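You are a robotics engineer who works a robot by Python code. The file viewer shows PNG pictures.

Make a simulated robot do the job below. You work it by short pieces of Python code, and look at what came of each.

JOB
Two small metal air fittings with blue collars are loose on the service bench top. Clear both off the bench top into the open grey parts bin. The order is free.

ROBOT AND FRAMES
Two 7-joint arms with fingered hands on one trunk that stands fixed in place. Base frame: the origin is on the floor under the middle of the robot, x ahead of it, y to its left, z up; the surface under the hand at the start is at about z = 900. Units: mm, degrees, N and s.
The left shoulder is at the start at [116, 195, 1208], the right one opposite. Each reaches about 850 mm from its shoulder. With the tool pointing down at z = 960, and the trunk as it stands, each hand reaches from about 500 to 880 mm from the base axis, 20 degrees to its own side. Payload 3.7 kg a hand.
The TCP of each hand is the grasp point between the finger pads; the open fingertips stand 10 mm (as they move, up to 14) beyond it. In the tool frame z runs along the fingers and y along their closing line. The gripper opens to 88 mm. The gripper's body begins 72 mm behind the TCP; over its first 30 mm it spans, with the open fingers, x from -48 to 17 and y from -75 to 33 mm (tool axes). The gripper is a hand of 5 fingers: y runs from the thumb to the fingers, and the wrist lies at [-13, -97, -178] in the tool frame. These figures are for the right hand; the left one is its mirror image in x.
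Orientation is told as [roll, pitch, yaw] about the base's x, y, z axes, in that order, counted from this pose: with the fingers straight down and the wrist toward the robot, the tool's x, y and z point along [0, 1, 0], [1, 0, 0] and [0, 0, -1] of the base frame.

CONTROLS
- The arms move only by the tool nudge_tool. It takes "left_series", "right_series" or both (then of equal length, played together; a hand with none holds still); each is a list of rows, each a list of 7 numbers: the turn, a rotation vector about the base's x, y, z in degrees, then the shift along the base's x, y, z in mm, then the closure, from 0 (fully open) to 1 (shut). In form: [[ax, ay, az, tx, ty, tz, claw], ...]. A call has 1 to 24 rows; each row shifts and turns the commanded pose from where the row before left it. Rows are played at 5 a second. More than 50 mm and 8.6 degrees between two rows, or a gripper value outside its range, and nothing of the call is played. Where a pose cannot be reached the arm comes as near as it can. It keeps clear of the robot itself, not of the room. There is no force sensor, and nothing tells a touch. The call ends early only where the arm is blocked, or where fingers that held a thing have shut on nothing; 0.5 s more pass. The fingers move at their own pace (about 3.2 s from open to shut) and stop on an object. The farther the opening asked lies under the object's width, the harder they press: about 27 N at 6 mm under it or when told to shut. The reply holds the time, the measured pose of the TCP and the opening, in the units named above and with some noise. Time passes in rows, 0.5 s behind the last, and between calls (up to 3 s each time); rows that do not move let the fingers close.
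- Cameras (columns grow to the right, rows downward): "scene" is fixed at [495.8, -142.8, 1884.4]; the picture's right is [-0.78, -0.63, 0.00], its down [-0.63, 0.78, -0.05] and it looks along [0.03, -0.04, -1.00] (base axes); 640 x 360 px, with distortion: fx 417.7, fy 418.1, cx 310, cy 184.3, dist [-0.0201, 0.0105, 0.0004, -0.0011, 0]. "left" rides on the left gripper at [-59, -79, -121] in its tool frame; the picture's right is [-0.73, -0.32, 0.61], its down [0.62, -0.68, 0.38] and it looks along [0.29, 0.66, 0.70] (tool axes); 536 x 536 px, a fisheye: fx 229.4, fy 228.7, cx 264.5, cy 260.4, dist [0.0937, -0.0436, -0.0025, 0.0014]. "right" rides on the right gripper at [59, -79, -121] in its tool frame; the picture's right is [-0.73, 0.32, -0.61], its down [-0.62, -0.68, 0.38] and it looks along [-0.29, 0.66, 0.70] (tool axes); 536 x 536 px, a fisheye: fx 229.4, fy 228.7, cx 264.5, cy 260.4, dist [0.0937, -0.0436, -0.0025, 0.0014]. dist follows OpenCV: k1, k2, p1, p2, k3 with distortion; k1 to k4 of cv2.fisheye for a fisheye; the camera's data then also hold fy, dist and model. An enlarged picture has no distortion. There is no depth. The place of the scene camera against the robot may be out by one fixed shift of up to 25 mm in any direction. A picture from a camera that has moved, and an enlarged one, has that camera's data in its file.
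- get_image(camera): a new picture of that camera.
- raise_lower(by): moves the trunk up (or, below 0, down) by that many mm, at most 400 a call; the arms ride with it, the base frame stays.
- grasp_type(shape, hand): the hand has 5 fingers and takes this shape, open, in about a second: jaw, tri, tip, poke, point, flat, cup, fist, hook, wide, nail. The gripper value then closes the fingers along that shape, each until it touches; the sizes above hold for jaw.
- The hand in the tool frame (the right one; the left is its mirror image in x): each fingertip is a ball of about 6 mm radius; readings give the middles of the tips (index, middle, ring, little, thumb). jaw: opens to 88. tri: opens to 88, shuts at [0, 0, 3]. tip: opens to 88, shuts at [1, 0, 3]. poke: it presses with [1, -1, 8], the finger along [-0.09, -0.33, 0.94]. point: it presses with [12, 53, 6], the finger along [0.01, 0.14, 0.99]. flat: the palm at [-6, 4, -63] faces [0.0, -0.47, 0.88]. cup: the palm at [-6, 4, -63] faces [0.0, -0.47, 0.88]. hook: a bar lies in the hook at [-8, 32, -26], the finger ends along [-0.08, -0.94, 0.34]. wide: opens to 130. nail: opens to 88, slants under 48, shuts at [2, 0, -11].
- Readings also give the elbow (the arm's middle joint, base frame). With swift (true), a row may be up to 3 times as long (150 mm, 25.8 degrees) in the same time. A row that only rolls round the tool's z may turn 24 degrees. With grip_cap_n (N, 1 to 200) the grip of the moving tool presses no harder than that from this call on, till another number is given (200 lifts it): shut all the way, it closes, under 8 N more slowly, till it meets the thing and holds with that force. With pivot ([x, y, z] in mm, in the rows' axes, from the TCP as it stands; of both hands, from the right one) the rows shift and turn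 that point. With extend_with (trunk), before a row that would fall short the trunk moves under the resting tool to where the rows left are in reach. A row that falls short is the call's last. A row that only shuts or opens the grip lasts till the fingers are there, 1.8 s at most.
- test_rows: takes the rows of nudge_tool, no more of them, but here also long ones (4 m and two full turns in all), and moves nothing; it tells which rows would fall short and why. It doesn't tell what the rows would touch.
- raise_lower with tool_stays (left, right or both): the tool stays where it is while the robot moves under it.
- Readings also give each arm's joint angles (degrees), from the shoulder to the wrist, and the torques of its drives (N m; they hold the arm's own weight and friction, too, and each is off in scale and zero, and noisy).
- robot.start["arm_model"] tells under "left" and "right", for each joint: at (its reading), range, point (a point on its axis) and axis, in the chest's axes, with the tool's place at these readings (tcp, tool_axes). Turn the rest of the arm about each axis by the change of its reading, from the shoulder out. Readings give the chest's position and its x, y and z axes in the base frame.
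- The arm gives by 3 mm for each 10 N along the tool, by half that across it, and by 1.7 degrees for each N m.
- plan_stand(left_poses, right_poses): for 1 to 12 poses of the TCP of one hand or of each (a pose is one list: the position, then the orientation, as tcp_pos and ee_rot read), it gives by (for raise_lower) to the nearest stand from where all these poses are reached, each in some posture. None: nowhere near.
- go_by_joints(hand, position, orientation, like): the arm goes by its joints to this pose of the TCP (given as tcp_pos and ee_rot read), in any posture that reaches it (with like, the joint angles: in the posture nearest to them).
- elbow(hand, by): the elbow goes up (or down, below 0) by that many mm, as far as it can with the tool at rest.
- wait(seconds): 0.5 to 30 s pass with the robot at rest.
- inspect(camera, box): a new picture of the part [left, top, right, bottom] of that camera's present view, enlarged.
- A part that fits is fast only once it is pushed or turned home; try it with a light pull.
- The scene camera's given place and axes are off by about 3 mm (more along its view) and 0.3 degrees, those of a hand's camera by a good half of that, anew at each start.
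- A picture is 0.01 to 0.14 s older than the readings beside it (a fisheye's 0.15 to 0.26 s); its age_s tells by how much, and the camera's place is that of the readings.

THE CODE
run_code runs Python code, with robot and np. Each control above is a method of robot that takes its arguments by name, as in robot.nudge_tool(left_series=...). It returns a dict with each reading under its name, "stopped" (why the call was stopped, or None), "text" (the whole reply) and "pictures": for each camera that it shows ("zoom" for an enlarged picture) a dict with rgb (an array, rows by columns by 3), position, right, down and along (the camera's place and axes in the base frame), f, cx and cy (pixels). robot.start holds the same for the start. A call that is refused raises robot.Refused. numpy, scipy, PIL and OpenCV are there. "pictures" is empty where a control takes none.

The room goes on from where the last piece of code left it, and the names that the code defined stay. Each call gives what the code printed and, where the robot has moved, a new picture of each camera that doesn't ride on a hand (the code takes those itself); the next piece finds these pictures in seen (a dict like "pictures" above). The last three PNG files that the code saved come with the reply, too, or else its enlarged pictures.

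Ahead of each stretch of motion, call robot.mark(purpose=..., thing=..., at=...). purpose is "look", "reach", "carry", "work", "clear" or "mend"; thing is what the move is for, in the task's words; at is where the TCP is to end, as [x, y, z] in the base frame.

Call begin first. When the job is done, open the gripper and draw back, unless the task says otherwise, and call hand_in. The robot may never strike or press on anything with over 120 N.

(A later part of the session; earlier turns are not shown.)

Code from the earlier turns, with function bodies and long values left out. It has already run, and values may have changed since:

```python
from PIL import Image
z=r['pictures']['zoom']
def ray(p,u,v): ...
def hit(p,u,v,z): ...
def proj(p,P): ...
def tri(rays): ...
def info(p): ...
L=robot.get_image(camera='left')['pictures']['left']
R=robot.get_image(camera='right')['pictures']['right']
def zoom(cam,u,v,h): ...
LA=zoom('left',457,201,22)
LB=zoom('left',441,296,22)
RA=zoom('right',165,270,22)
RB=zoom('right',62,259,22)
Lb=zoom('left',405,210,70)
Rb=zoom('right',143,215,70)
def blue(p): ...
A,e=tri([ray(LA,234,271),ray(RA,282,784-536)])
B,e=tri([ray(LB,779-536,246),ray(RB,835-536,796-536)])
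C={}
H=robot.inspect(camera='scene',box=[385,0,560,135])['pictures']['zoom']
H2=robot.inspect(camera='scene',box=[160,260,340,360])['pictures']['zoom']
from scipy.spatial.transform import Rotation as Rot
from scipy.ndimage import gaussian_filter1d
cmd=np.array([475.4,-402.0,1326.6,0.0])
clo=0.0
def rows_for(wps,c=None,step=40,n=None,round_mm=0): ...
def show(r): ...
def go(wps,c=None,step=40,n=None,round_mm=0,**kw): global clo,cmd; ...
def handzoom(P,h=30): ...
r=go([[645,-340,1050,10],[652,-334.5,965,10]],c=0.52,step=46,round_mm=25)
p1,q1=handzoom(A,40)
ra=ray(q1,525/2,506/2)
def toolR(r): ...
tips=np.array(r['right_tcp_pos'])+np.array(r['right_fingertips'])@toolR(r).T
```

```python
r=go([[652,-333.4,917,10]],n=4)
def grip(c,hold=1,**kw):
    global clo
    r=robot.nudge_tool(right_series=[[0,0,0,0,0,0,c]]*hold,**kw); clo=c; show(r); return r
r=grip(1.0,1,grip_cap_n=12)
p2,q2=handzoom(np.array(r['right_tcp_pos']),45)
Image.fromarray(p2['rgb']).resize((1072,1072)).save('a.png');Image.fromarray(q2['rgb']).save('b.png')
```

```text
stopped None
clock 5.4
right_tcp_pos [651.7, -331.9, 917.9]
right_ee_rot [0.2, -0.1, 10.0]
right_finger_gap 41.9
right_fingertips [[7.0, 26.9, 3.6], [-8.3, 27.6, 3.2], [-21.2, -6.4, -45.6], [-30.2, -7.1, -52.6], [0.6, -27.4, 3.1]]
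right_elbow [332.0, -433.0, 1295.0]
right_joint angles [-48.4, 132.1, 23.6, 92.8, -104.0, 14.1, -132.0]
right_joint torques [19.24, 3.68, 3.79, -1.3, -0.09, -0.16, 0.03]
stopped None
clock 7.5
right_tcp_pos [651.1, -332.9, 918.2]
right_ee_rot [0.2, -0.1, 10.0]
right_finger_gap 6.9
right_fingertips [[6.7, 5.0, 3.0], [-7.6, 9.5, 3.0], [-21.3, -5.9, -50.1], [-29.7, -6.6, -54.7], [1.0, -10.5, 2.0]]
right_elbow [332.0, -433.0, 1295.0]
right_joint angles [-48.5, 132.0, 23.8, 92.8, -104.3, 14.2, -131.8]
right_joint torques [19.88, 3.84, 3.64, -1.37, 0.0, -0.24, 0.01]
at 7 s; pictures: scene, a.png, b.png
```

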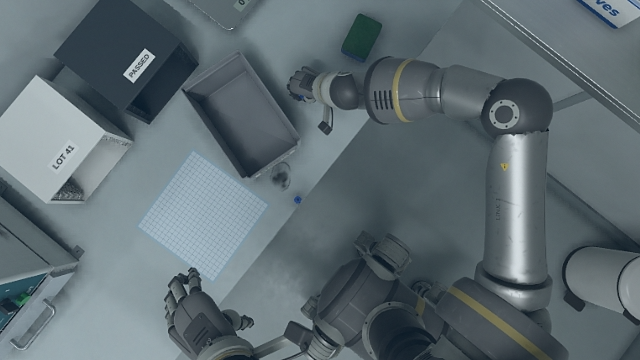

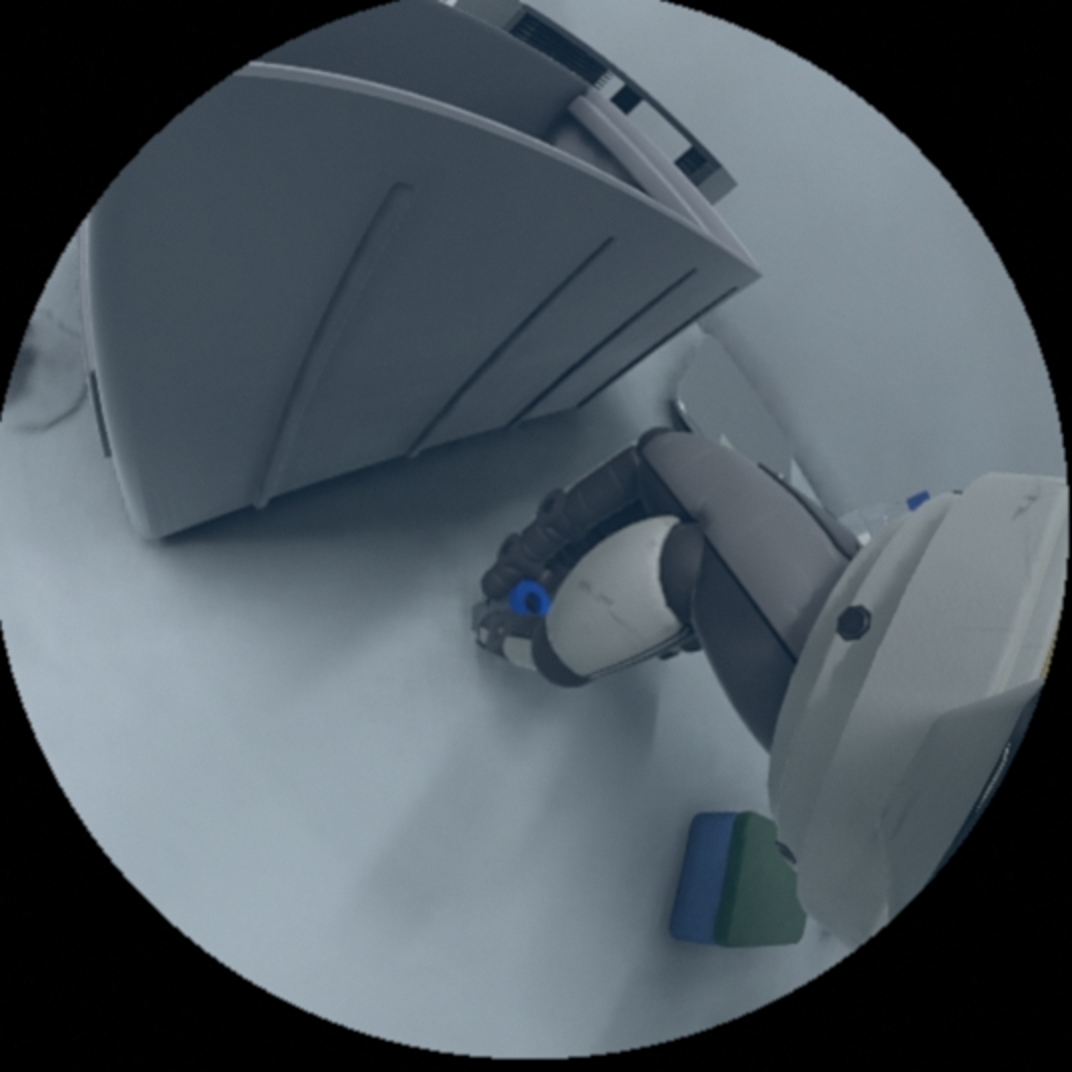

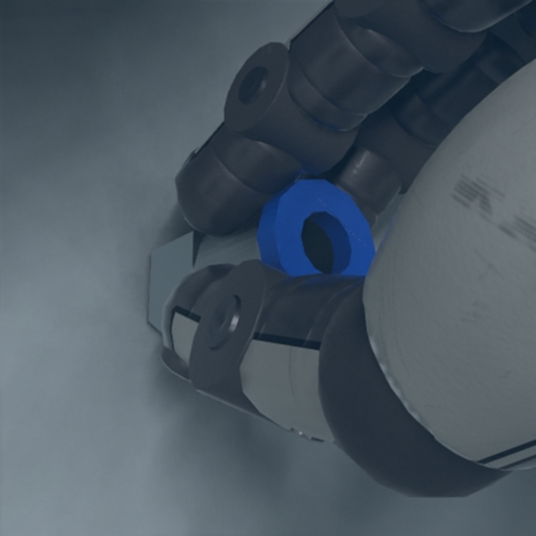

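```python
def intool(r,X): return (np.array(X)-np.array(r['right_tcp_pos']))@toolR(r)
for zz in (923,925,927): print(intool(r,hit(q2,326,243,zz)).round(1))
for zz in (900,): print([intool(r,hit(q2,u,v,zz)).round(1) for u,v in ((151,252),(148,322))])
p3,q3=handzoom(np.array(r['right_tcp_pos']),30)
S=robot.inspect(camera='scene',box=[272,66,332,126])['pictures']['zoom']
Image.fromarray(np.clip(q3['rgb']*1.7,0,255).astype('uint8')).resize((1072,1072)).save('a.png');Image.fromarray(S['rgb']).resize((1280,716)).save('b.png')
```

```text
[-3.4  2.9 -4.8]
[-2.3  1.5 -6.8]
[-1.2  0.1 -8.8]
[array([ 7.2,  1.4, 18.2]), array([ 3.4, -6.7, 18.2])]
at 7 s; pictures: a.png, b.png
```

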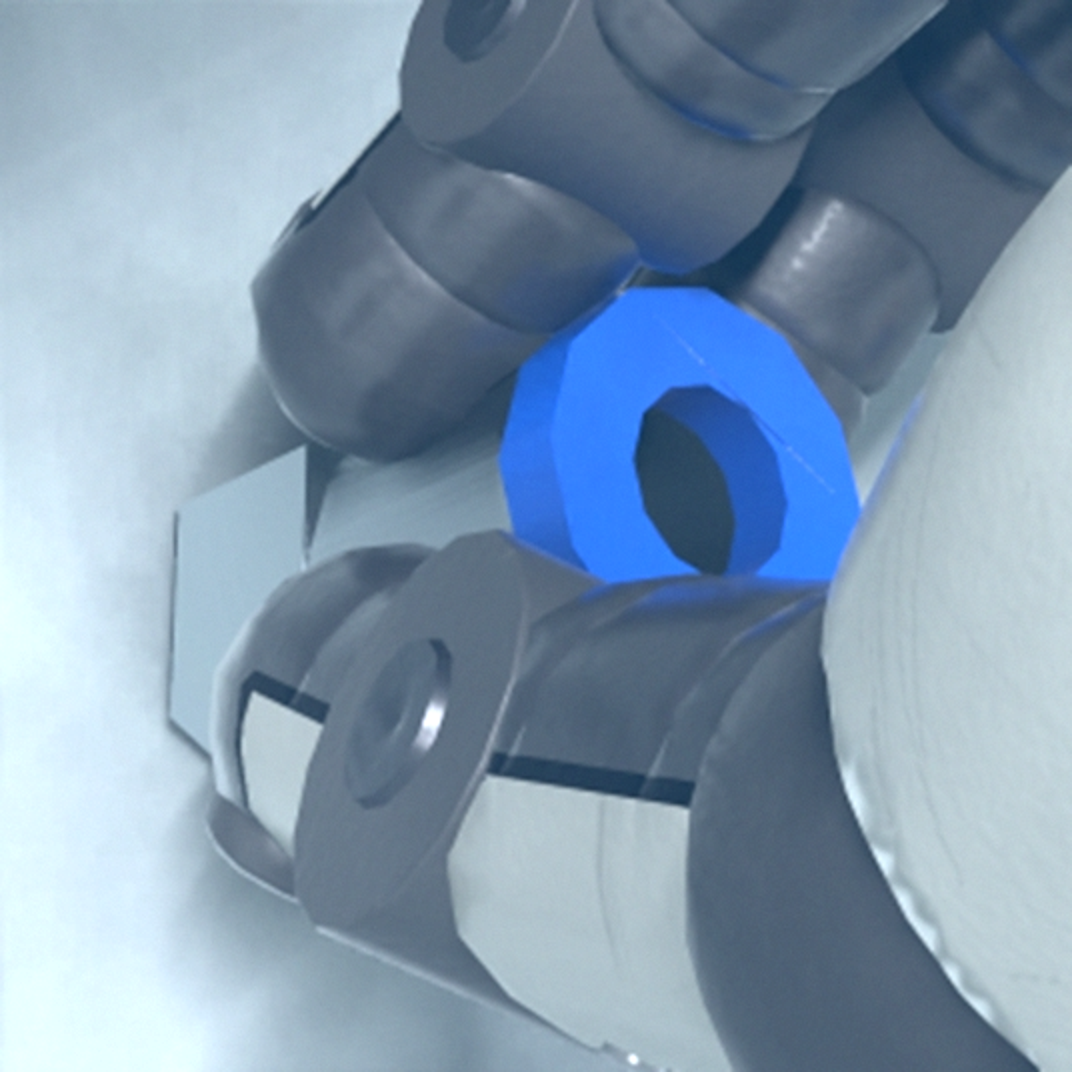

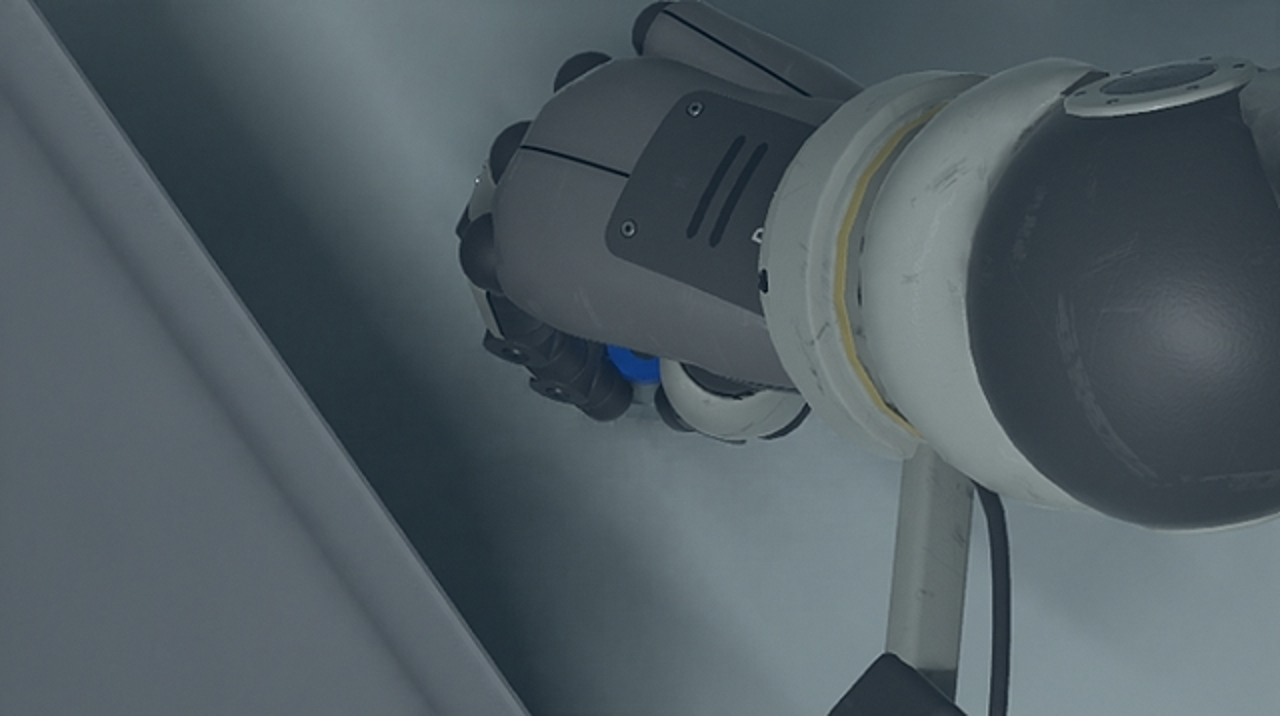

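```python
O=(C['fr_top']+C['fl_top'])/2; e1=(C['br_top']+C['bl_top'])/2-O; e1[2]=0; e1/=np.linalg.norm(e1); e2=np.array([-e1[1],e1[0],0])
def binp(a,l): return (O+a*e1+l*e2)[:2]
PA=binp(152,2);PB=binp(104,2);print(PA,PB)
wps=[[652,-335,1075,10],[*PA,1075,-7],[*PA,1000,-7]]
rows,W,_=rows_for(wps,step=34,round_mm=18);print(W.round(0)); t=robot.test_rows(right_series=rows+[[0,0,0,0,0,-78,1]]);print(t['text'])
if 'every row is in reach' in t['text']:
    robot.mark(purpose='carry',thing='air fitting into the grey parts bin',at=[float(PA[0]),float(PA[1]),922])
    r=go(wps,step=34,round_mm=18)
    p4,q4=handzoom(np.array(r['right_tcp_pos']),45)
    S=robot.inspect(camera='scene',box=[170,40,330,190])['pictures']['zoom']
    Image.fromarray(p4['rgb']).resize((1072,1072)).save('a.png');Image.fromarray(q4['rgb']).save('b.png');Image.fromarray(S['rgb']).resize((1280,716)).save('c.png')
```

```text
[ 747.82781987 -213.79580384] [ 701.8295275 -200.078767 ]
[[ 6.520e+02 -3.330e+02  9.170e+02  1.000e+01]
 [ 6.520e+02 -3.330e+02  9.200e+02  1.000e+01]
 [ 6.520e+02 -3.340e+02  9.300e+02  1.000e+01]
 [ 6.520e+02 -3.340e+02  9.460e+02  1.000e+01]
 [ 6.520e+02 -3.340e+02  9.660e+02  1.000e+01]
 [ 6.520e+02 -3.340e+02  9.900e+02  1.000e+01]
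 [ 6.520e+02 -3.340e+02  1.017e+03  1.000e+01]
 [ 6.520e+02 -3.340e+02  1.047e+03  1.000e+01]
 [ 6.580e+02 -3.280e+02  1.069e+03  9.000e+00]
 [ 6.740e+02 -3.070e+02  1.075e+03  6.000e+00]
 [ 6.940e+02 -2.820e+02  1.075e+03  3.000e+00]
 [ 7.140e+02 -2.570e+02  1.075e+03 -1.000e+00]
 [ 7.320e+02 -2.340e+02  1.074e+03 -4.000e+00]
 [ 7.440e+02 -2.190e+02  1.067e+03 -6.000e+00]
 [ 7.470e+02 -2.140e+02  1.048e+03 -7.000e+00]
 [ 7.480e+02 -2.140e+02  1.029e+03 -7.000e+00]
 [ 7.480e+02 -2.140e+02  1.013e+03 -7.000e+00]
 [ 7.480e+02 -2.140e+02  1.003e+03 -7.000e+00]
 [ 7.480e+02 -2.140e+02  1.000e+03 -7.000e+00]]
right hand would fall short: row 19 (row 19: joint 1, 2 at its end (1 is at the shoulder); short by 19.0 mm and 0.0 degrees; another posture of the arm reaches the last pose; with extend_with the robot looks for a place from which the rows are in reach)
right fingertips at the last pose, as now bent (base frame): [[753.0, -206.0, 919.0], [756.0, -222.0, 919.0], [739.0, -233.0, 972.0], [737.0, -242.0, 977.0], [737.0, -210.0, 920.0]]
at 7 s; pictures: scene
```

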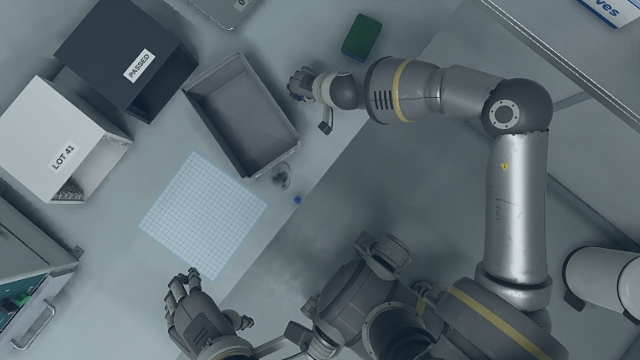

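```python
def test(wps):
    P=np.vstack([cmd]+[np.array(w,float) for w in wps]);D=np.diff(P,axis=0)
    return robot.test_rows(right_series=[[0,0,float(d[3]),*map(float,d[:3]),clo] for d in D])['text'].split('\n')[0]
for a in (140,125,110,95):
    for yw in (-7,):
        P_=binp(a,2); print(a,yw,test([[652,-335,1075,10],[*P_,1075,yw],[*P_,1000,yw],[*P_,922,yw]]))
P_=binp(110,2)
for yw in (-7,10,25):
    print(yw,test([[652,-335,1075,10],[*P_,1075,-7],[*P_,1000,-7],[510,-139,1000,yw],[510,-139,917,yw]]))
```

```text
140 -7 every row is in reach
125 -7 every row is in reach
110 -7 every row is in reach
95 -7 every row is in reach
-7 every row is in reach
10 every row is in reach
25 every row is in reach
at 7 s; pictures: scene
```

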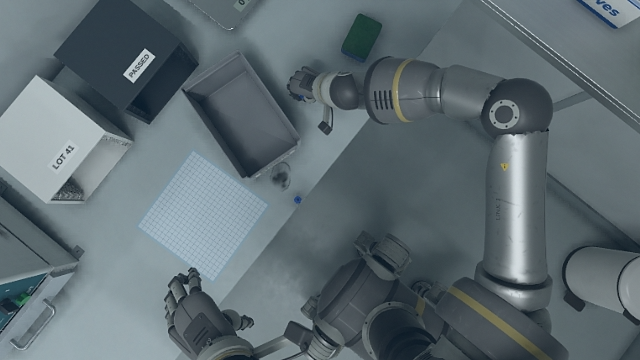

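```python
PA=binp(132,2);PB=binp(90,2)
wps=[[652,-335,1075,10],[*PA,1075,-7],[*PA,1000,-7]]
rows,W,_=rows_for(wps,step=34,round_mm=18); t=robot.test_rows(right_series=rows+[[0,0,0,0,0,-16,1]]*5);print(t['text'])
if 'every row is in reach' in t['text']:
    robot.mark(purpose='carry',thing='air fitting into the grey parts bin',at=[float(PA[0]),float(PA[1]),922])
    r=go(wps,step=34,round_mm=18)
    p4,q4=handzoom(np.array(r['right_tcp_pos']),45)
    S=robot.inspect(camera='scene',box=[170,40,330,190])['pictures']['zoom']
    Image.fromarray(p4['rgb']).resize((1072,1072)).save('a.png');Image.fromarray(q4['rgb']).save('b.png');Image.fromarray(S['rgb']).resize((1280,716)).save('c.png')
```

```text
every row is in reach
right fingertips at the last pose, as now bent (base frame): [[734.0, -201.0, 917.0], [737.0, -216.0, 917.0], [720.0, -227.0, 970.0], [718.0, -236.0, 975.0], [717.0, -205.0, 918.0]]
stopped None
clock 11.4
right_tcp_pos [729.1, -206.6, 1000.8]
right_ee_rot [-0.1, 0.1, -6.9]
right_finger_gap 6.4
right_fingertips [[8.0, 3.2, 2.9], [-7.2, 10.7, 3.1], [-21.2, -3.8, -55.2], [-31.0, -5.7, -58.6], [0.4, -9.7, 2.2]]
right_elbow [391.6, -360.5, 1301.7]
right_joint angles [-55.0, 146.6, 47.7, 84.1, -104.8, 43.3, -111.2]
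right_joint torques [23.78, 0.87, 4.1, -1.44, -0.36, -0.19, 0.04]
at 11 s; pictures: scene, a.png, b.png, c.png
```

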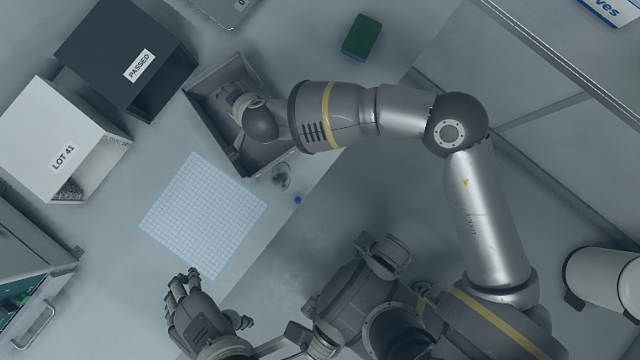

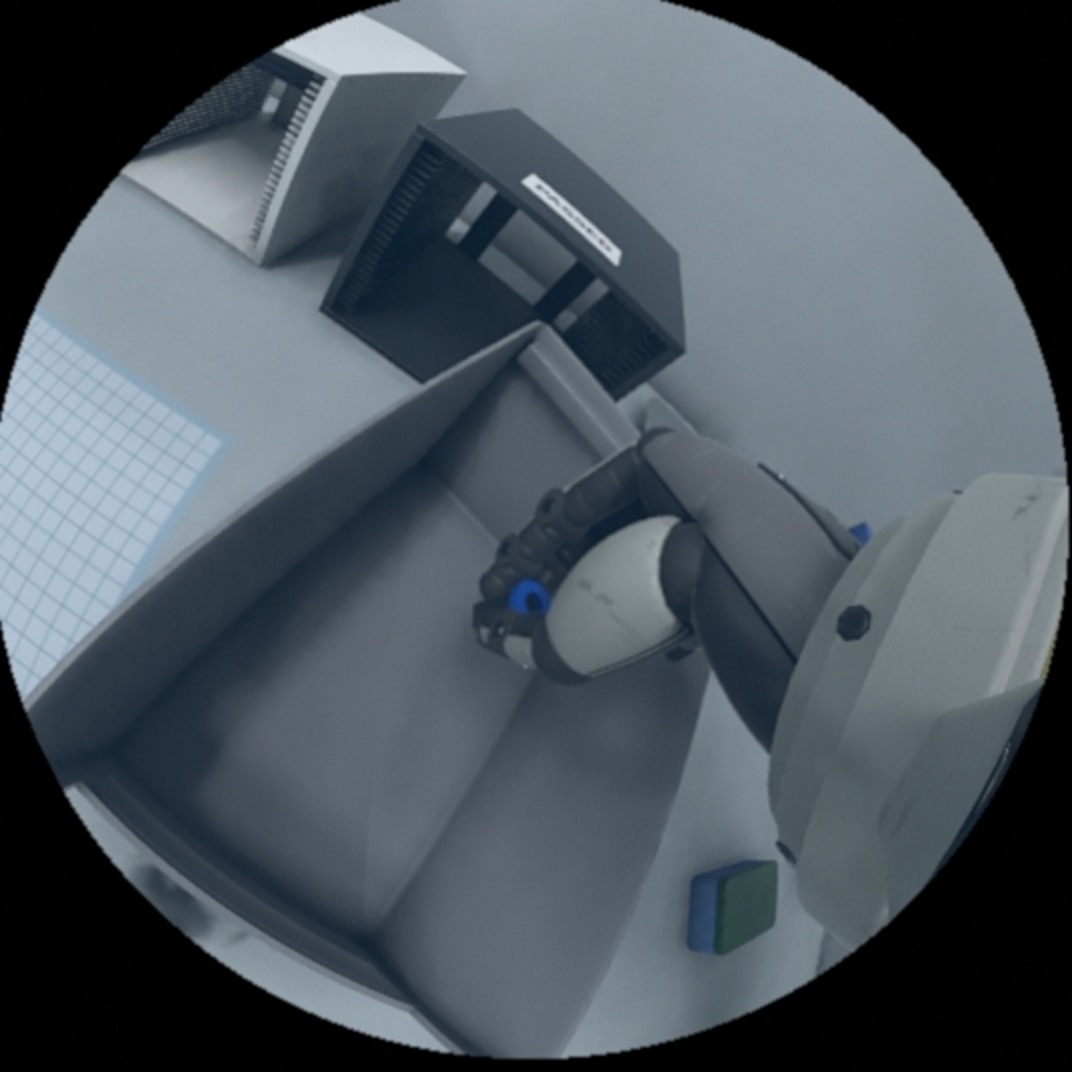

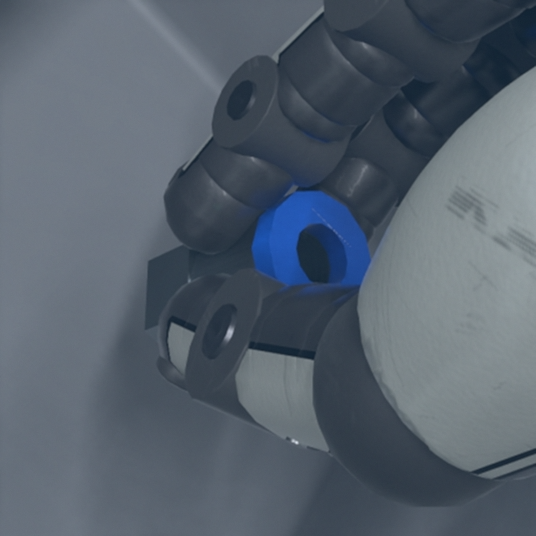

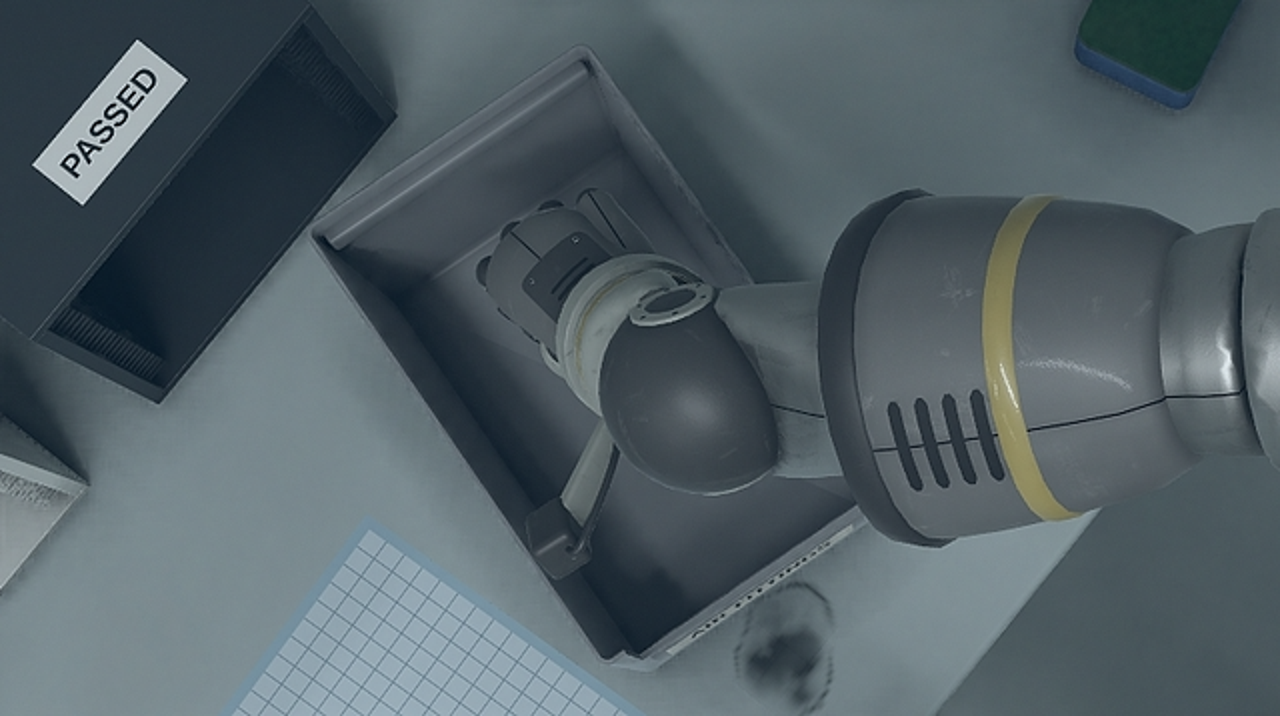

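```python
def plane(p,a,b):
    o,d1=ray(p,*a);_,d2=ray(p,*b);n=np.cross(d1,d2);return o,n/np.linalg.norm(n)
def rp(ry,pl): return ry[0]+ry[1]*((pl[0]-ry[0])@pl[1])/(ry[1]@pl[1])
pl=plane(Lb,(420/2,476/2),(215/2,584/2))
print('back edge',[rp(ray(p4,u/2-.25,v/2-.25),pl).round(1) for u,v in ((447,487),(492,538))])
for zz in (900,903,908):
  print(zz,[ ((hit(p4,u/2-.25,v/2-.25,zz)-O)@np.c_[e1,e2]).round(1) for u,v in ((447,487),(492,538),(528,683),(385,922))],
   [((hit(Lb,u/2,v/2,zz)-O)@np.c_[e1,e2]).round(1) for u,v in ((420,476),(215,584),(630,725))],
   [((hit(Rb,u/2,v/2,zz)-O)@np.c_[e1,e2]).round(1) for u,v in ((780,521),(862,628))],
   [((hit(z,u,v,zz)-[18,2,0]-O)@np.c_[e1,e2]).round(1) for u,v in ((261,70),(200,112))])
print('rim',[((hit(p4,u/2-.25,v/2-.25,1026)-O)@np.c_[e1,e2]).round(1) for u,v in ((700,700),(600,990),(300,475),(100,640))])
```

```text
back edge [array([ 769.9, -172.3,  981.8]), array([ 790.8, -214.9,  942.4])]
900 [array([230.6,  47.8]), array([229.2,   4.8]), array([171.9, -68. ]), array([ 20. , -70.3])] [array([228.5, -69.4]), array([227.8,  39.5]), array([ 45., -71.])] [array([230.2,  46.5]), array([228.9, -23.9])] [array([227.5, -65.6]), array([226.6,  38.4])]
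903 [array([228. ,  47.8]), array([226.7,   5.4]), array([170.2, -66.4]), array([ 20.3, -68.7])] [array([226.1, -68.6]), array([225.4,  39.7]), array([ 43.6, -70.2])] [array([228.2,  45.1]), array([226.9, -25. ])] [array([226.4, -65.4]), array([225.5,  38.3])]
908 [array([223.8,  47.8]), array([222.4,   6.4]), array([167.3, -63.8]), array([ 20.8, -66. ])] [array([222. , -67.2]), array([221.3,  40.1]), array([ 41.2, -68.8])] [array([224.7,  42.6]), array([223.4, -26.8])] [array([224.6, -65.1]), array([223.7,  38. ])]
rim [array([141.4, -67.7]), array([ 38.6, -70.7]), array([93.8, 73.2]), array([39.1, 72.7])]
at 11 s; pictures: none, as the robot has not moved
```

```python
r=go([[*PA,922,-7]],n=6)
ok=r['stopped'] is None and abs(r['right_tcp_pos'][2]-923)<4
if ok:
    robot.mark(purpose='clear',thing='air fitting in the grey parts bin',at=[float(PA[0]),float(PA[1]),1018])
    r=grip(0.58,1)
    p5,q5=handzoom(np.array(r['right_tcp_pos']),45)
    Image.fromarray(p5['rgb']).resize((1072,1072)).save('a.png');Image.fromarray(q5['rgb']).save('b.png')
    wps=[[*PA,1018,-7],[510.5,-139,1018,-7],[510.5,-139,962,-7]]
    rows,W,_=rows_for(wps,c=.55,step=40,round_mm=20);print(W.round(0).tolist()); print(robot.test_rows(right_series=rows+[[0,0,0,0,0,-15,.55]]*3)['text'])
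```

```text
stopped None
clock 13.0
right_tcp_pos [728.5, -208.2, 921.9]
right_ee_rot [-0.1, 0.0, -6.9]
right_finger_gap 5.5
right_fingertips [[6.4, 3.2, 2.9], [-8.0, 10.0, 3.1], [-21.2, -3.8, -55.2], [-31.0, -5.7, -58.6], [0.4, -9.7, 2.2]]
right_elbow [405.8, -360.2, 1250.3]
right_joint angles [-65.0, 146.9, 49.8, 81.2, -115.2, 40.4, -104.8]
right_joint torques [24.08, 0.8, 3.91, -1.2, -0.12, -0.12, -0.03]
stopped None
clock 14.9
right_tcp_pos [728.4, -208.2, 921.9]
right_ee_rot [-0.1, 0.1, -6.9]
right_finger_gap 36.0
right_fingertips [[7.5, 24.2, 3.9], [-6.7, 25.1, 4.1], [-21.5, -6.8, -46.2], [-30.9, -7.0, -52.2], [0.3, -24.7, 2.9]]
right_elbow [405.8, -360.2, 1250.3]
right_joint angles [-64.9, 146.9, 49.8, 81.2, -115.2, 40.4, -104.8]
right_joint torques [24.58, 0.6, 4.14, -1.15, -0.23, -0.08, 0.01]
[[729.0, -208.0, 922.0, -7.0], [729.0, -208.0, 927.0, -7.0], [729.0, -208.0, 941.0, -7.0], [729.0, -208.0, 962.0, -7.0], [728.0, -208.0, 988.0, -7.0], [720.0, -205.0, 1011.0, -7.0], [692.0, -197.0, 1018.0, -7.0], [657.0, -185.0, 1018.0, -7.0], [621.0, -174.0, 1018.0, -7.0], [585.0, -163.0, 1018.0, -7.0], [551.0, -152.0, 1018.0, -7.0], [524.0, -143.0, 1014.0, -7.0], [513.0, -140.0, 999.0, -7.0], [511.0, -139.0, 980.0, -7.0], [511.0, -139.0, 967.0, -7.0], [510.0, -139.0, 962.0, -7.0]]
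every row is in reach
right fingertips at the last pose, as now bent (base frame): [[535.0, -134.0, 913.0], [534.0, -148.0, 913.0], [502.0, -158.0, 964.0], [499.0, -168.0, 970.0], [485.0, -135.0, 914.0]]
at 15 s; pictures: scene, a.png, b.png
```

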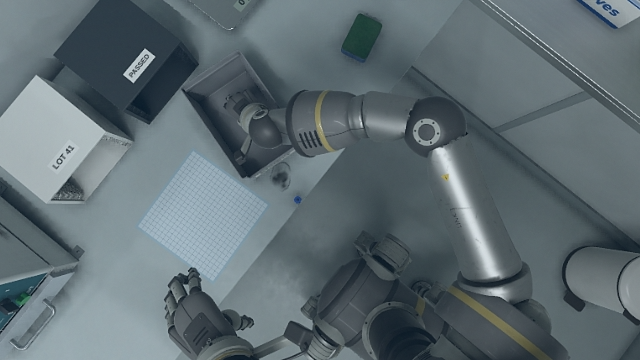

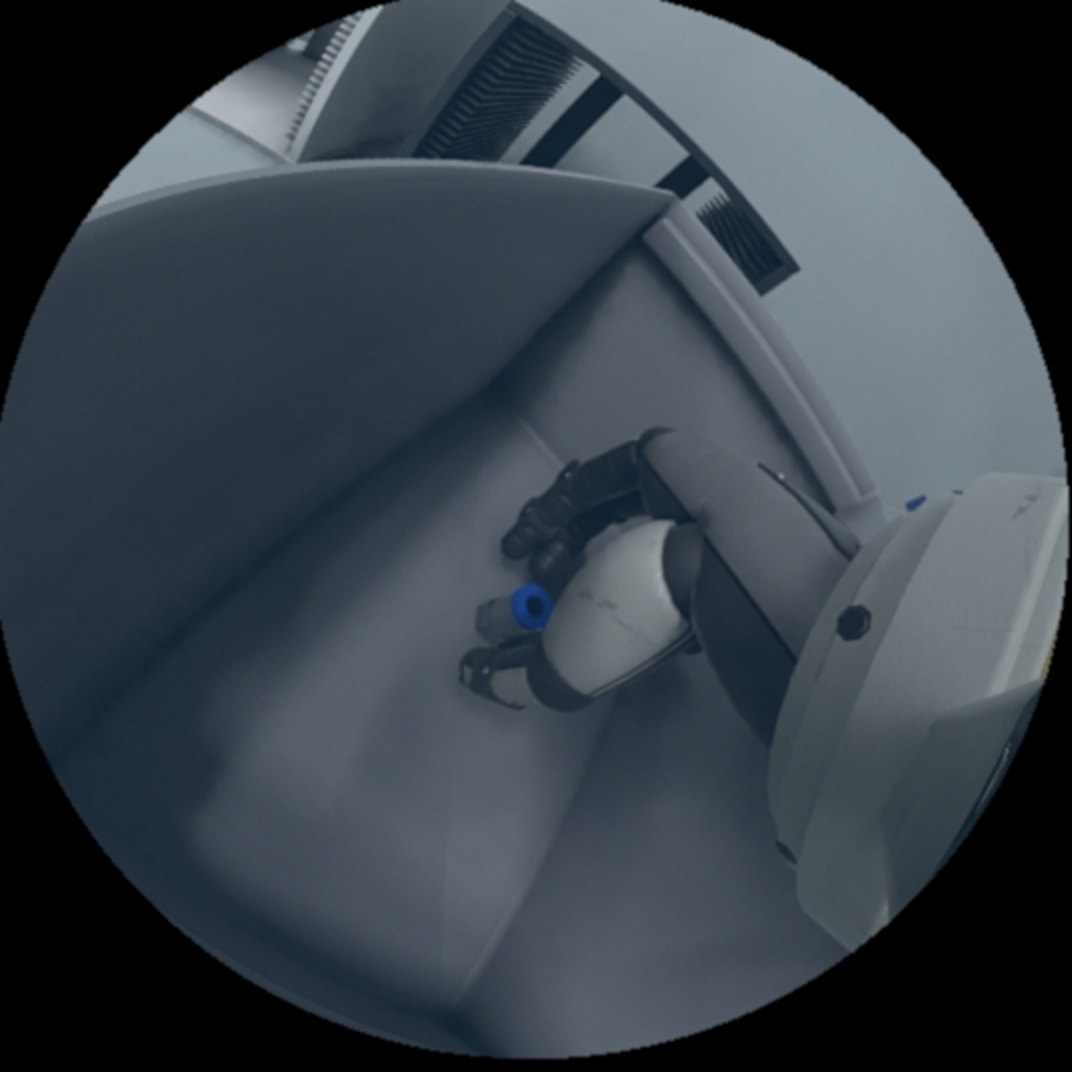

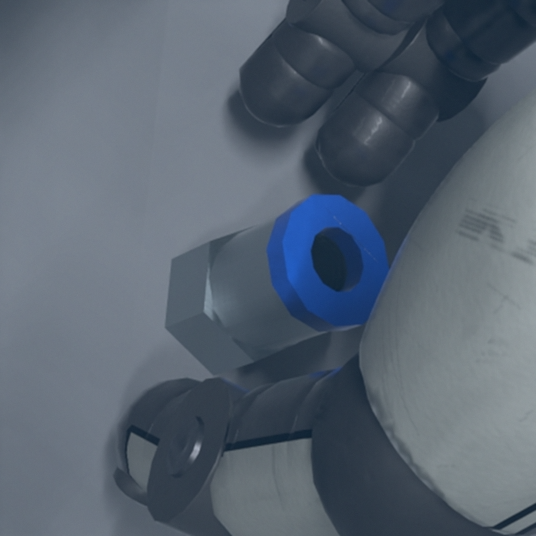

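```python
robot.mark(purpose='reach',thing='air fitting at the bench edge',at=[510.5,-139,917])
r=go(wps,c=.54,step=40,round_mm=20)
p6,q6=handzoom(B,40)
Image.fromarray(p6['rgb']).resize((1072,1072)).save('a.png');Image.fromarray(q6['rgb']).resize((1072,1072)).save('b.png')
```

```text
stopped None
clock 18.3
right_tcp_pos [509.3, -138.5, 962.0]
right_ee_rot [-0.1, 0.1, -6.9]
right_finger_gap 38.5
right_fingertips [[6.3, 25.7, 4.0], [-6.7, 25.1, 4.1], [-21.5, -6.8, -46.2], [-31.1, -7.1, -51.7], [0.1, -25.5, 3.2]]
right_elbow [364.5, -401.1, 1299.8]
right_joint angles [-52.7, 138.4, 47.7, 133.5, -134.3, 67.8, -68.2]
right_joint torques [17.48, 1.45, 3.69, 0.22, -0.45, 0.1, 0.0]
at 18 s; pictures: scene, a.png, b.png
```

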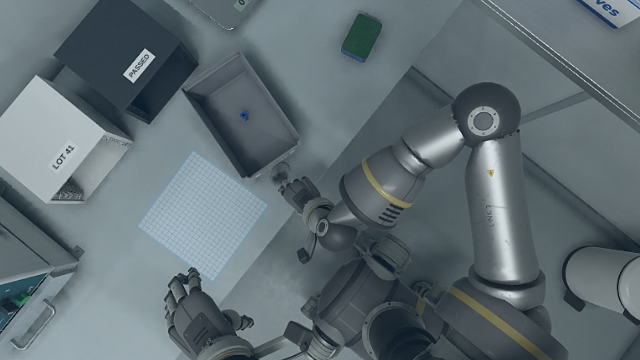

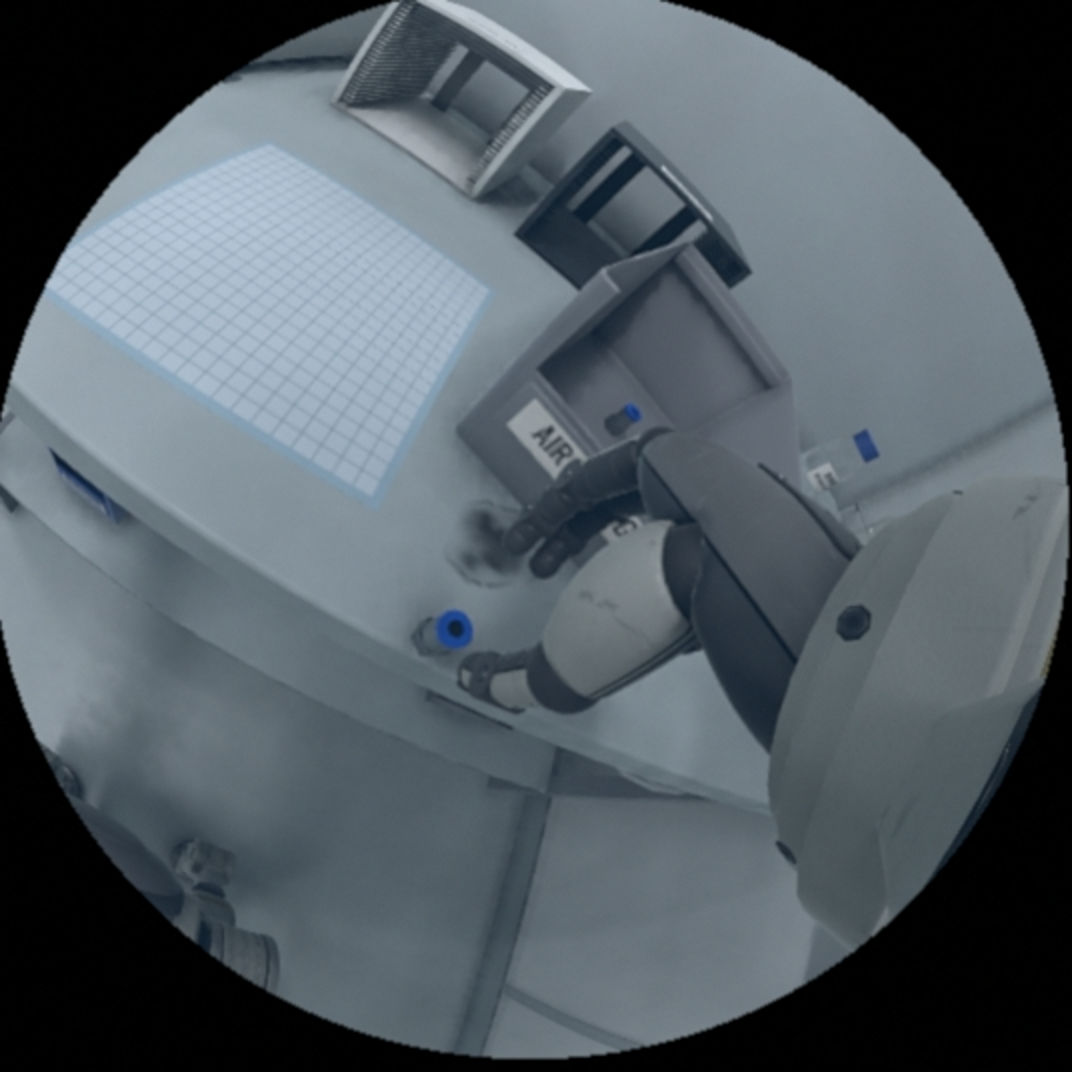

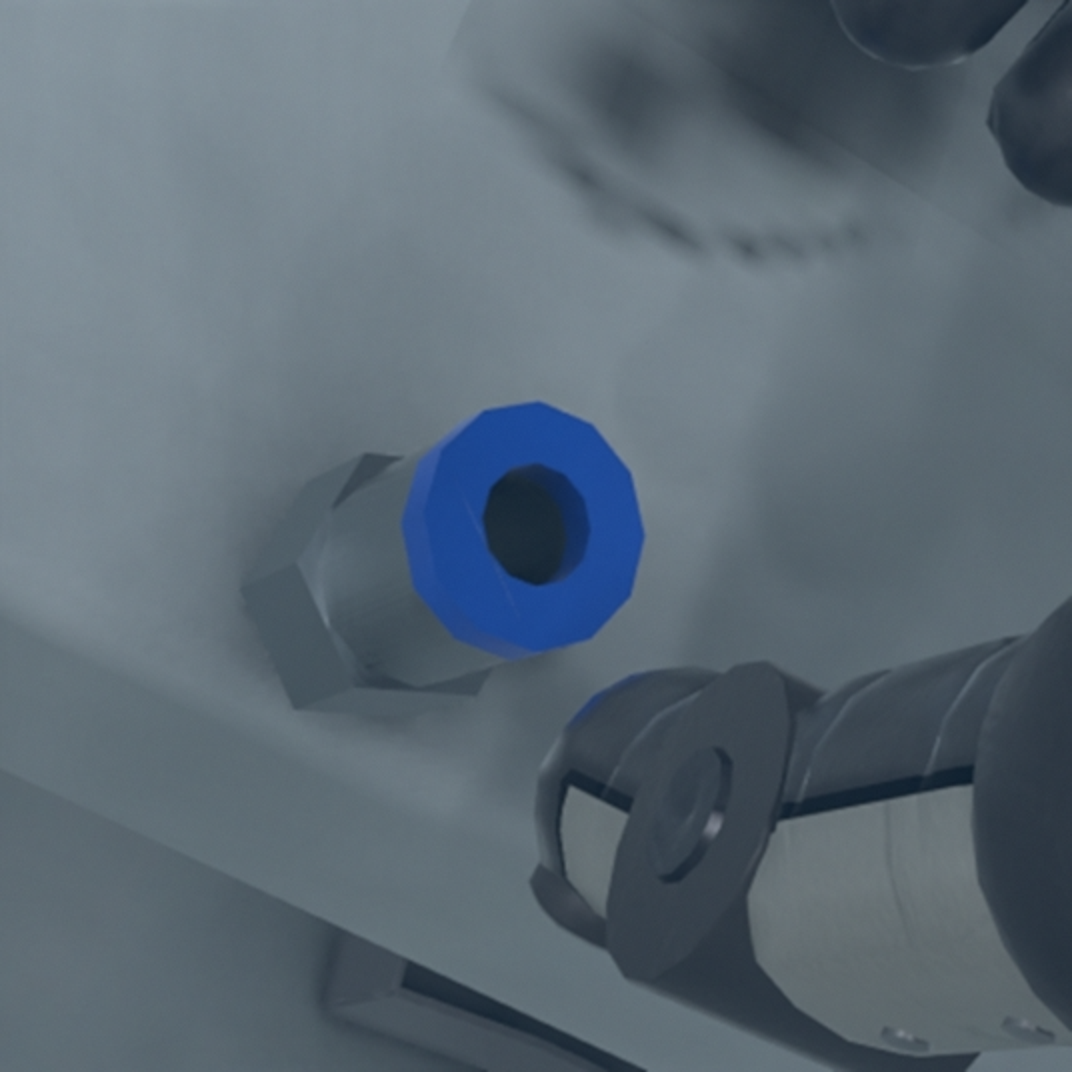

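```python
rb=ray(q6,536/2,524/2)
print(tri([ray(LB,243,246),ray(RB,299,260),rb,rb,rb]))
for zz in (923,925,927): X=hit(q6,268,262,zz);print(X,intool(r,X))
print(info(q6))
ps=[robot.get_image(camera='right') for i in range(4)]
print([p['pictures']['right']['position'] for p in ps],[p.get('right_tcp_pos') for p in ps])
```

```text
(array([ 510.29677188, -138.71779992,  921.91329712]), [0.8, 1.6, 0.5, 0.5, 0.5])
[ 509.31572372 -138.10730028  923.        ] [4.59811733e-01 3.64999877e-02 3.89992526e+01]
[ 508.42411105 -137.26124851  925.        ] [ 1.18913155 -0.95378618 36.99970196]
[ 507.53249837 -136.41519673  927.        ] [ 1.91845137 -1.94407235 35.00015134]
{'position': array([ 438.7,  -71.1, 1081.4]), 'right': array([ 0.2316, -0.7601,  0.6072]), 'down': array([-0.7541, -0.5346, -0.3816]), 'along': array([ 0.6146, -0.3695, -0.6969]), 'f': 1411.9, 'cx': 496.5, 'cy': -78.1, 'age_s': 0.203}
[array([ 438.7,  -71.1, 1081.4]), array([ 438.7,  -71.1, 1081.4]), array([ 438.7,  -71.1, 1081.4]), array([ 438.7,  -71.1, 1081.4])] [None, None, None, None]
at 18 s; pictures: none, as the robot has not moved
```

```python
r=go([[510,-138.8,917,-7]],n=4)
X=intool(r,[508.8,-137.7,914]);print('off',X)
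if r['stopped'] is None and np.linalg.norm(X[:2])<3.2:
    r=grip(1.0,1,grip_cap_n=12)
p7,q7=handzoom(np.array(r['right_tcp_pos']),45)
Image.fromarray(np.clip(q7['rgb']*1.5,0,255).astype('uint8')).save('b.png')
```

```text
stopped None
clock 19.4
right_tcp_pos [508.6, -138.9, 917.0]
right_ee_rot [-0.1, 0.1, -6.9]
right_finger_gap 38.5
right_fingertips [[6.3, 25.7, 4.0], [-6.7, 25.1, 4.1], [-21.5, -6.8, -46.2], [-31.1, -7.1, -51.7], [0.1, -25.5, 3.2]]
right_elbow [379.8, -393.4, 1268.6]
right_joint angles [-59.7, 140.0, 46.0, 131.1, -142.0, 67.7, -64.3]
right_joint torques [18.2, 0.83, 3.62, 0.81, -0.45, 0.24, 0.03]
off [1.22057014 0.05962316 2.99777478]
stopped None
clock 21.3
right_tcp_pos [508.7, -139.0, 916.9]
right_ee_rot [-0.1, 0.1, -6.9]
right_finger_gap 8.3
right_fingertips [[8.3, 7.7, 2.7], [-8.3, 6.7, 2.8], [-21.4, -6.8, -49.3], [-30.5, -7.1, -54.8], [0.3, -12.2, 1.9]]
right_elbow [379.8, -393.4, 1268.6]
right_joint angles [-59.7, 140.0, 46.0, 131.1, -142.0, 67.7, -64.3]
right_joint torques [17.56, 1.25, 3.59, 0.64, -0.43, 0.17, 0.02]
at 21 s; pictures: scene, b.png
```

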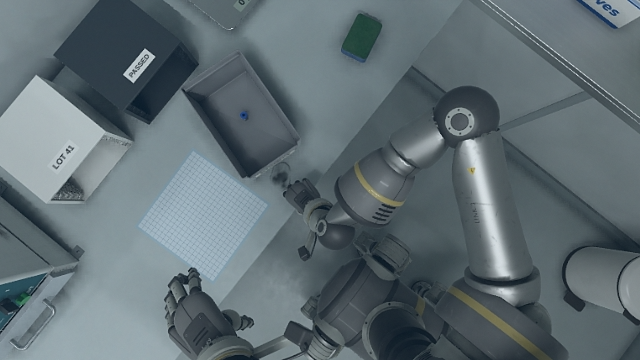

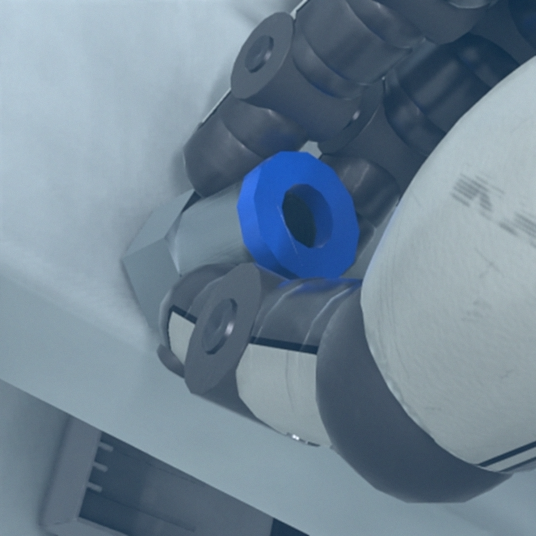

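```python
PB=binp(82,3)
wps=[[512,-139.4,1024,-7],[*PB,1024,-7],[*PB,920.5,-7]]
rows,W,_=rows_for(wps,n=20,round_mm=18); t=robot.test_rows(right_series=rows);print(t['text'],W.round(0).tolist())
if 'every row is in reach' in t['text']:
    robot.mark(purpose='carry',thing='second air fitting into the grey parts bin',at=[float(PB[0]),float(PB[1]),920.5])
    r=go(wps,n=20,round_mm=18)
    p8,q8=handzoom(np.array(r['right_tcp_pos']),55)
    Image.fromarray(p8['rgb']).resize((1072,1072)).save('a.png');Image.fromarray(np.clip(q8['rgb']*1.5,0,255).astype('uint8')).save('b.png')
```

```text
every row is in reach
right fingertips at the last pose, as now bent (base frame): [[689.0, -185.0, 918.0], [686.0, -201.0, 918.0], [672.0, -212.0, 971.0], [670.0, -221.0, 976.0], [669.0, -190.0, 919.0]] [[510.0, -139.0, 917.0, -7.0], [510.0, -139.0, 920.0, -7.0], [510.0, -139.0, 928.0, -7.0], [510.0, -139.0, 941.0, -7.0], [511.0, -139.0, 957.0, -7.0], [511.0, -139.0, 978.0, -7.0], [512.0, -140.0, 1000.0, -7.0], [520.0, -142.0, 1018.0, -7.0], [540.0, -148.0, 1024.0, -7.0], [567.0, -157.0, 1024.0, -7.0], [595.0, -166.0, 1024.0, -7.0], [622.0, -174.0, 1024.0, -7.0], [649.0, -183.0, 1024.0, -7.0], [671.0, -190.0, 1019.0, -7.0], [680.0, -192.0, 1003.0, -7.0], [681.0, -193.0, 981.0, -7.0], [681.0, -193.0, 961.0, -7.0], [681.0, -193.0, 944.0, -7.0], [681.0, -193.0, 931.0, -7.0], [681.0, -193.0, 923.0, -7.0], [681.0, -193.0, 920.0, -7.0]]
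stopped None
clock 25.6
right_tcp_pos [679.5, -192.4, 921.0]
right_ee_rot [-0.1, 0.0, -6.9]
right_finger_gap 7.1
right_fingertips [[6.1, 7.6, 3.2], [-7.3, 6.8, 2.7], [-20.7, -3.9, -55.2], [-30.8, -4.8, -59.7], [0.3, -12.2, 1.9]]
right_elbow [392.3, -374.9, 1260.0]
right_joint angles [-62.6, 143.3, 49.1, 94.6, -124.5, 45.7, -93.3]
right_joint torques [22.58, 1.11, 4.21, -0.8, -0.31, -0.04, 0.01]
at 26 s; pictures: scene, a.png, b.png
```

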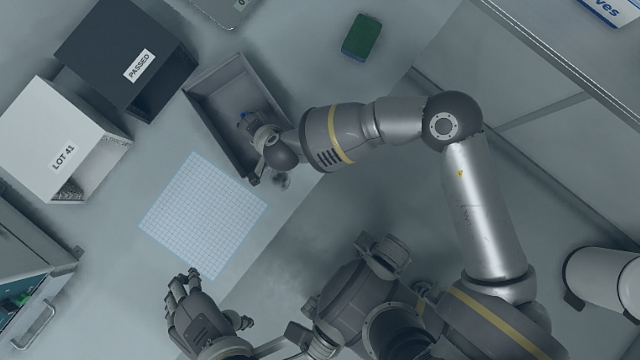

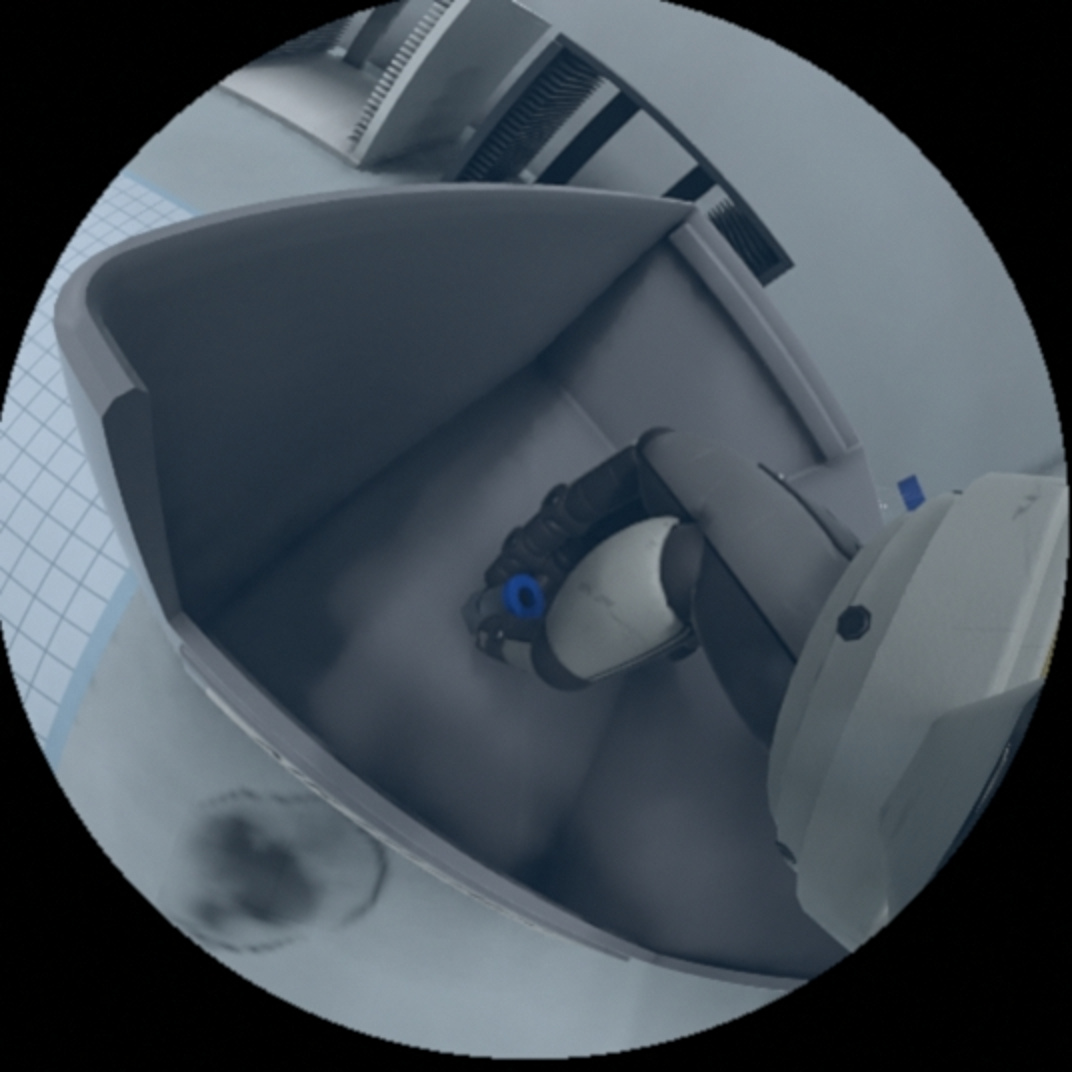

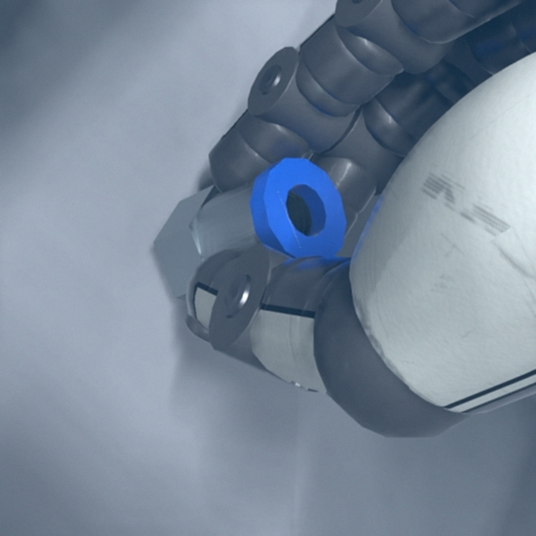

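```python
robot.mark(purpose='clear',thing='second air fitting in the grey parts bin',at=[600,-300,1160])
r=grip(0.65,1)
wps=[[*PB,1080,-7],[600,-300,1160,0]]
rows,W,_=rows_for(wps,n=18,round_mm=22)
k=[i for i in range(len(rows)) if W[i+1][2]>1010]
for j,i in enumerate(k): rows[i][6]=float(max(0,0.65*(1-(j+1)/(len(k)-2))))
t=robot.test_rows(right_series=rows);print(t['text'])
if 'every row is in reach' in t['text']:
    r=robot.nudge_tool(right_series=rows);cmd=W[-1].copy();clo=0;show(r)
S=robot.inspect(camera='scene',box=[160,30,400,240])['pictures']['zoom']
Image.fromarray(np.vstack([z['rgb'],S['rgb']])).resize((960,1074)).save('a.png')
p9,q9=handzoom(np.array([705,-200,930]),90)
Image.fromarray(q9['rgb']).save('b.png')
```

```text
stopped None
clock 27.3
right_tcp_pos [679.4, -192.4, 920.8]
right_ee_rot [-0.1, 0.1, -6.9]
right_finger_gap 32.7
right_fingertips [[6.8, 22.4, 3.4], [-7.3, 21.3, 3.5], [-21.4, -6.0, -47.0], [-30.6, -7.1, -53.2], [-0.7, -22.6, 1.8]]
right_elbow [392.3, -374.9, 1260.0]
right_joint angles [-62.6, 143.3, 49.1, 94.6, -124.5, 45.7, -93.3]
right_joint torques [22.9, 0.72, 4.32, -0.75, -0.31, -0.01, 0.0]
every row is in reach
right fingertips at the last pose, as now bent (base frame): [[621.0, -292.0, 1157.0], [620.0, -306.0, 1157.0], [593.0, -320.0, 1207.0], [592.0, -329.0, 1213.0], [576.0, -299.0, 1158.0]]
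stopped None
clock 31.2
right_tcp_pos [601.2, -299.0, 1160.8]
right_ee_rot [0.1, 0.0, 0.0]
right_finger_gap 82.6
right_fingertips [[7.7, 47.9, 3.3], [-6.3, 49.6, 4.6], [-21.4, -6.0, -47.0], [-30.3, -7.2, -52.2], [-0.4, -48.9, 0.4]]
right_elbow [244.2, -479.9, 1327.1]
right_joint angles [-28.6, 117.2, 52.2, 108.0, -93.5, 62.0, -135.8]
right_joint torques [15.71, 6.81, 5.03, -1.29, -0.15, -0.22, -0.02]
at 31 s; pictures: scene, a.png, b.png
```

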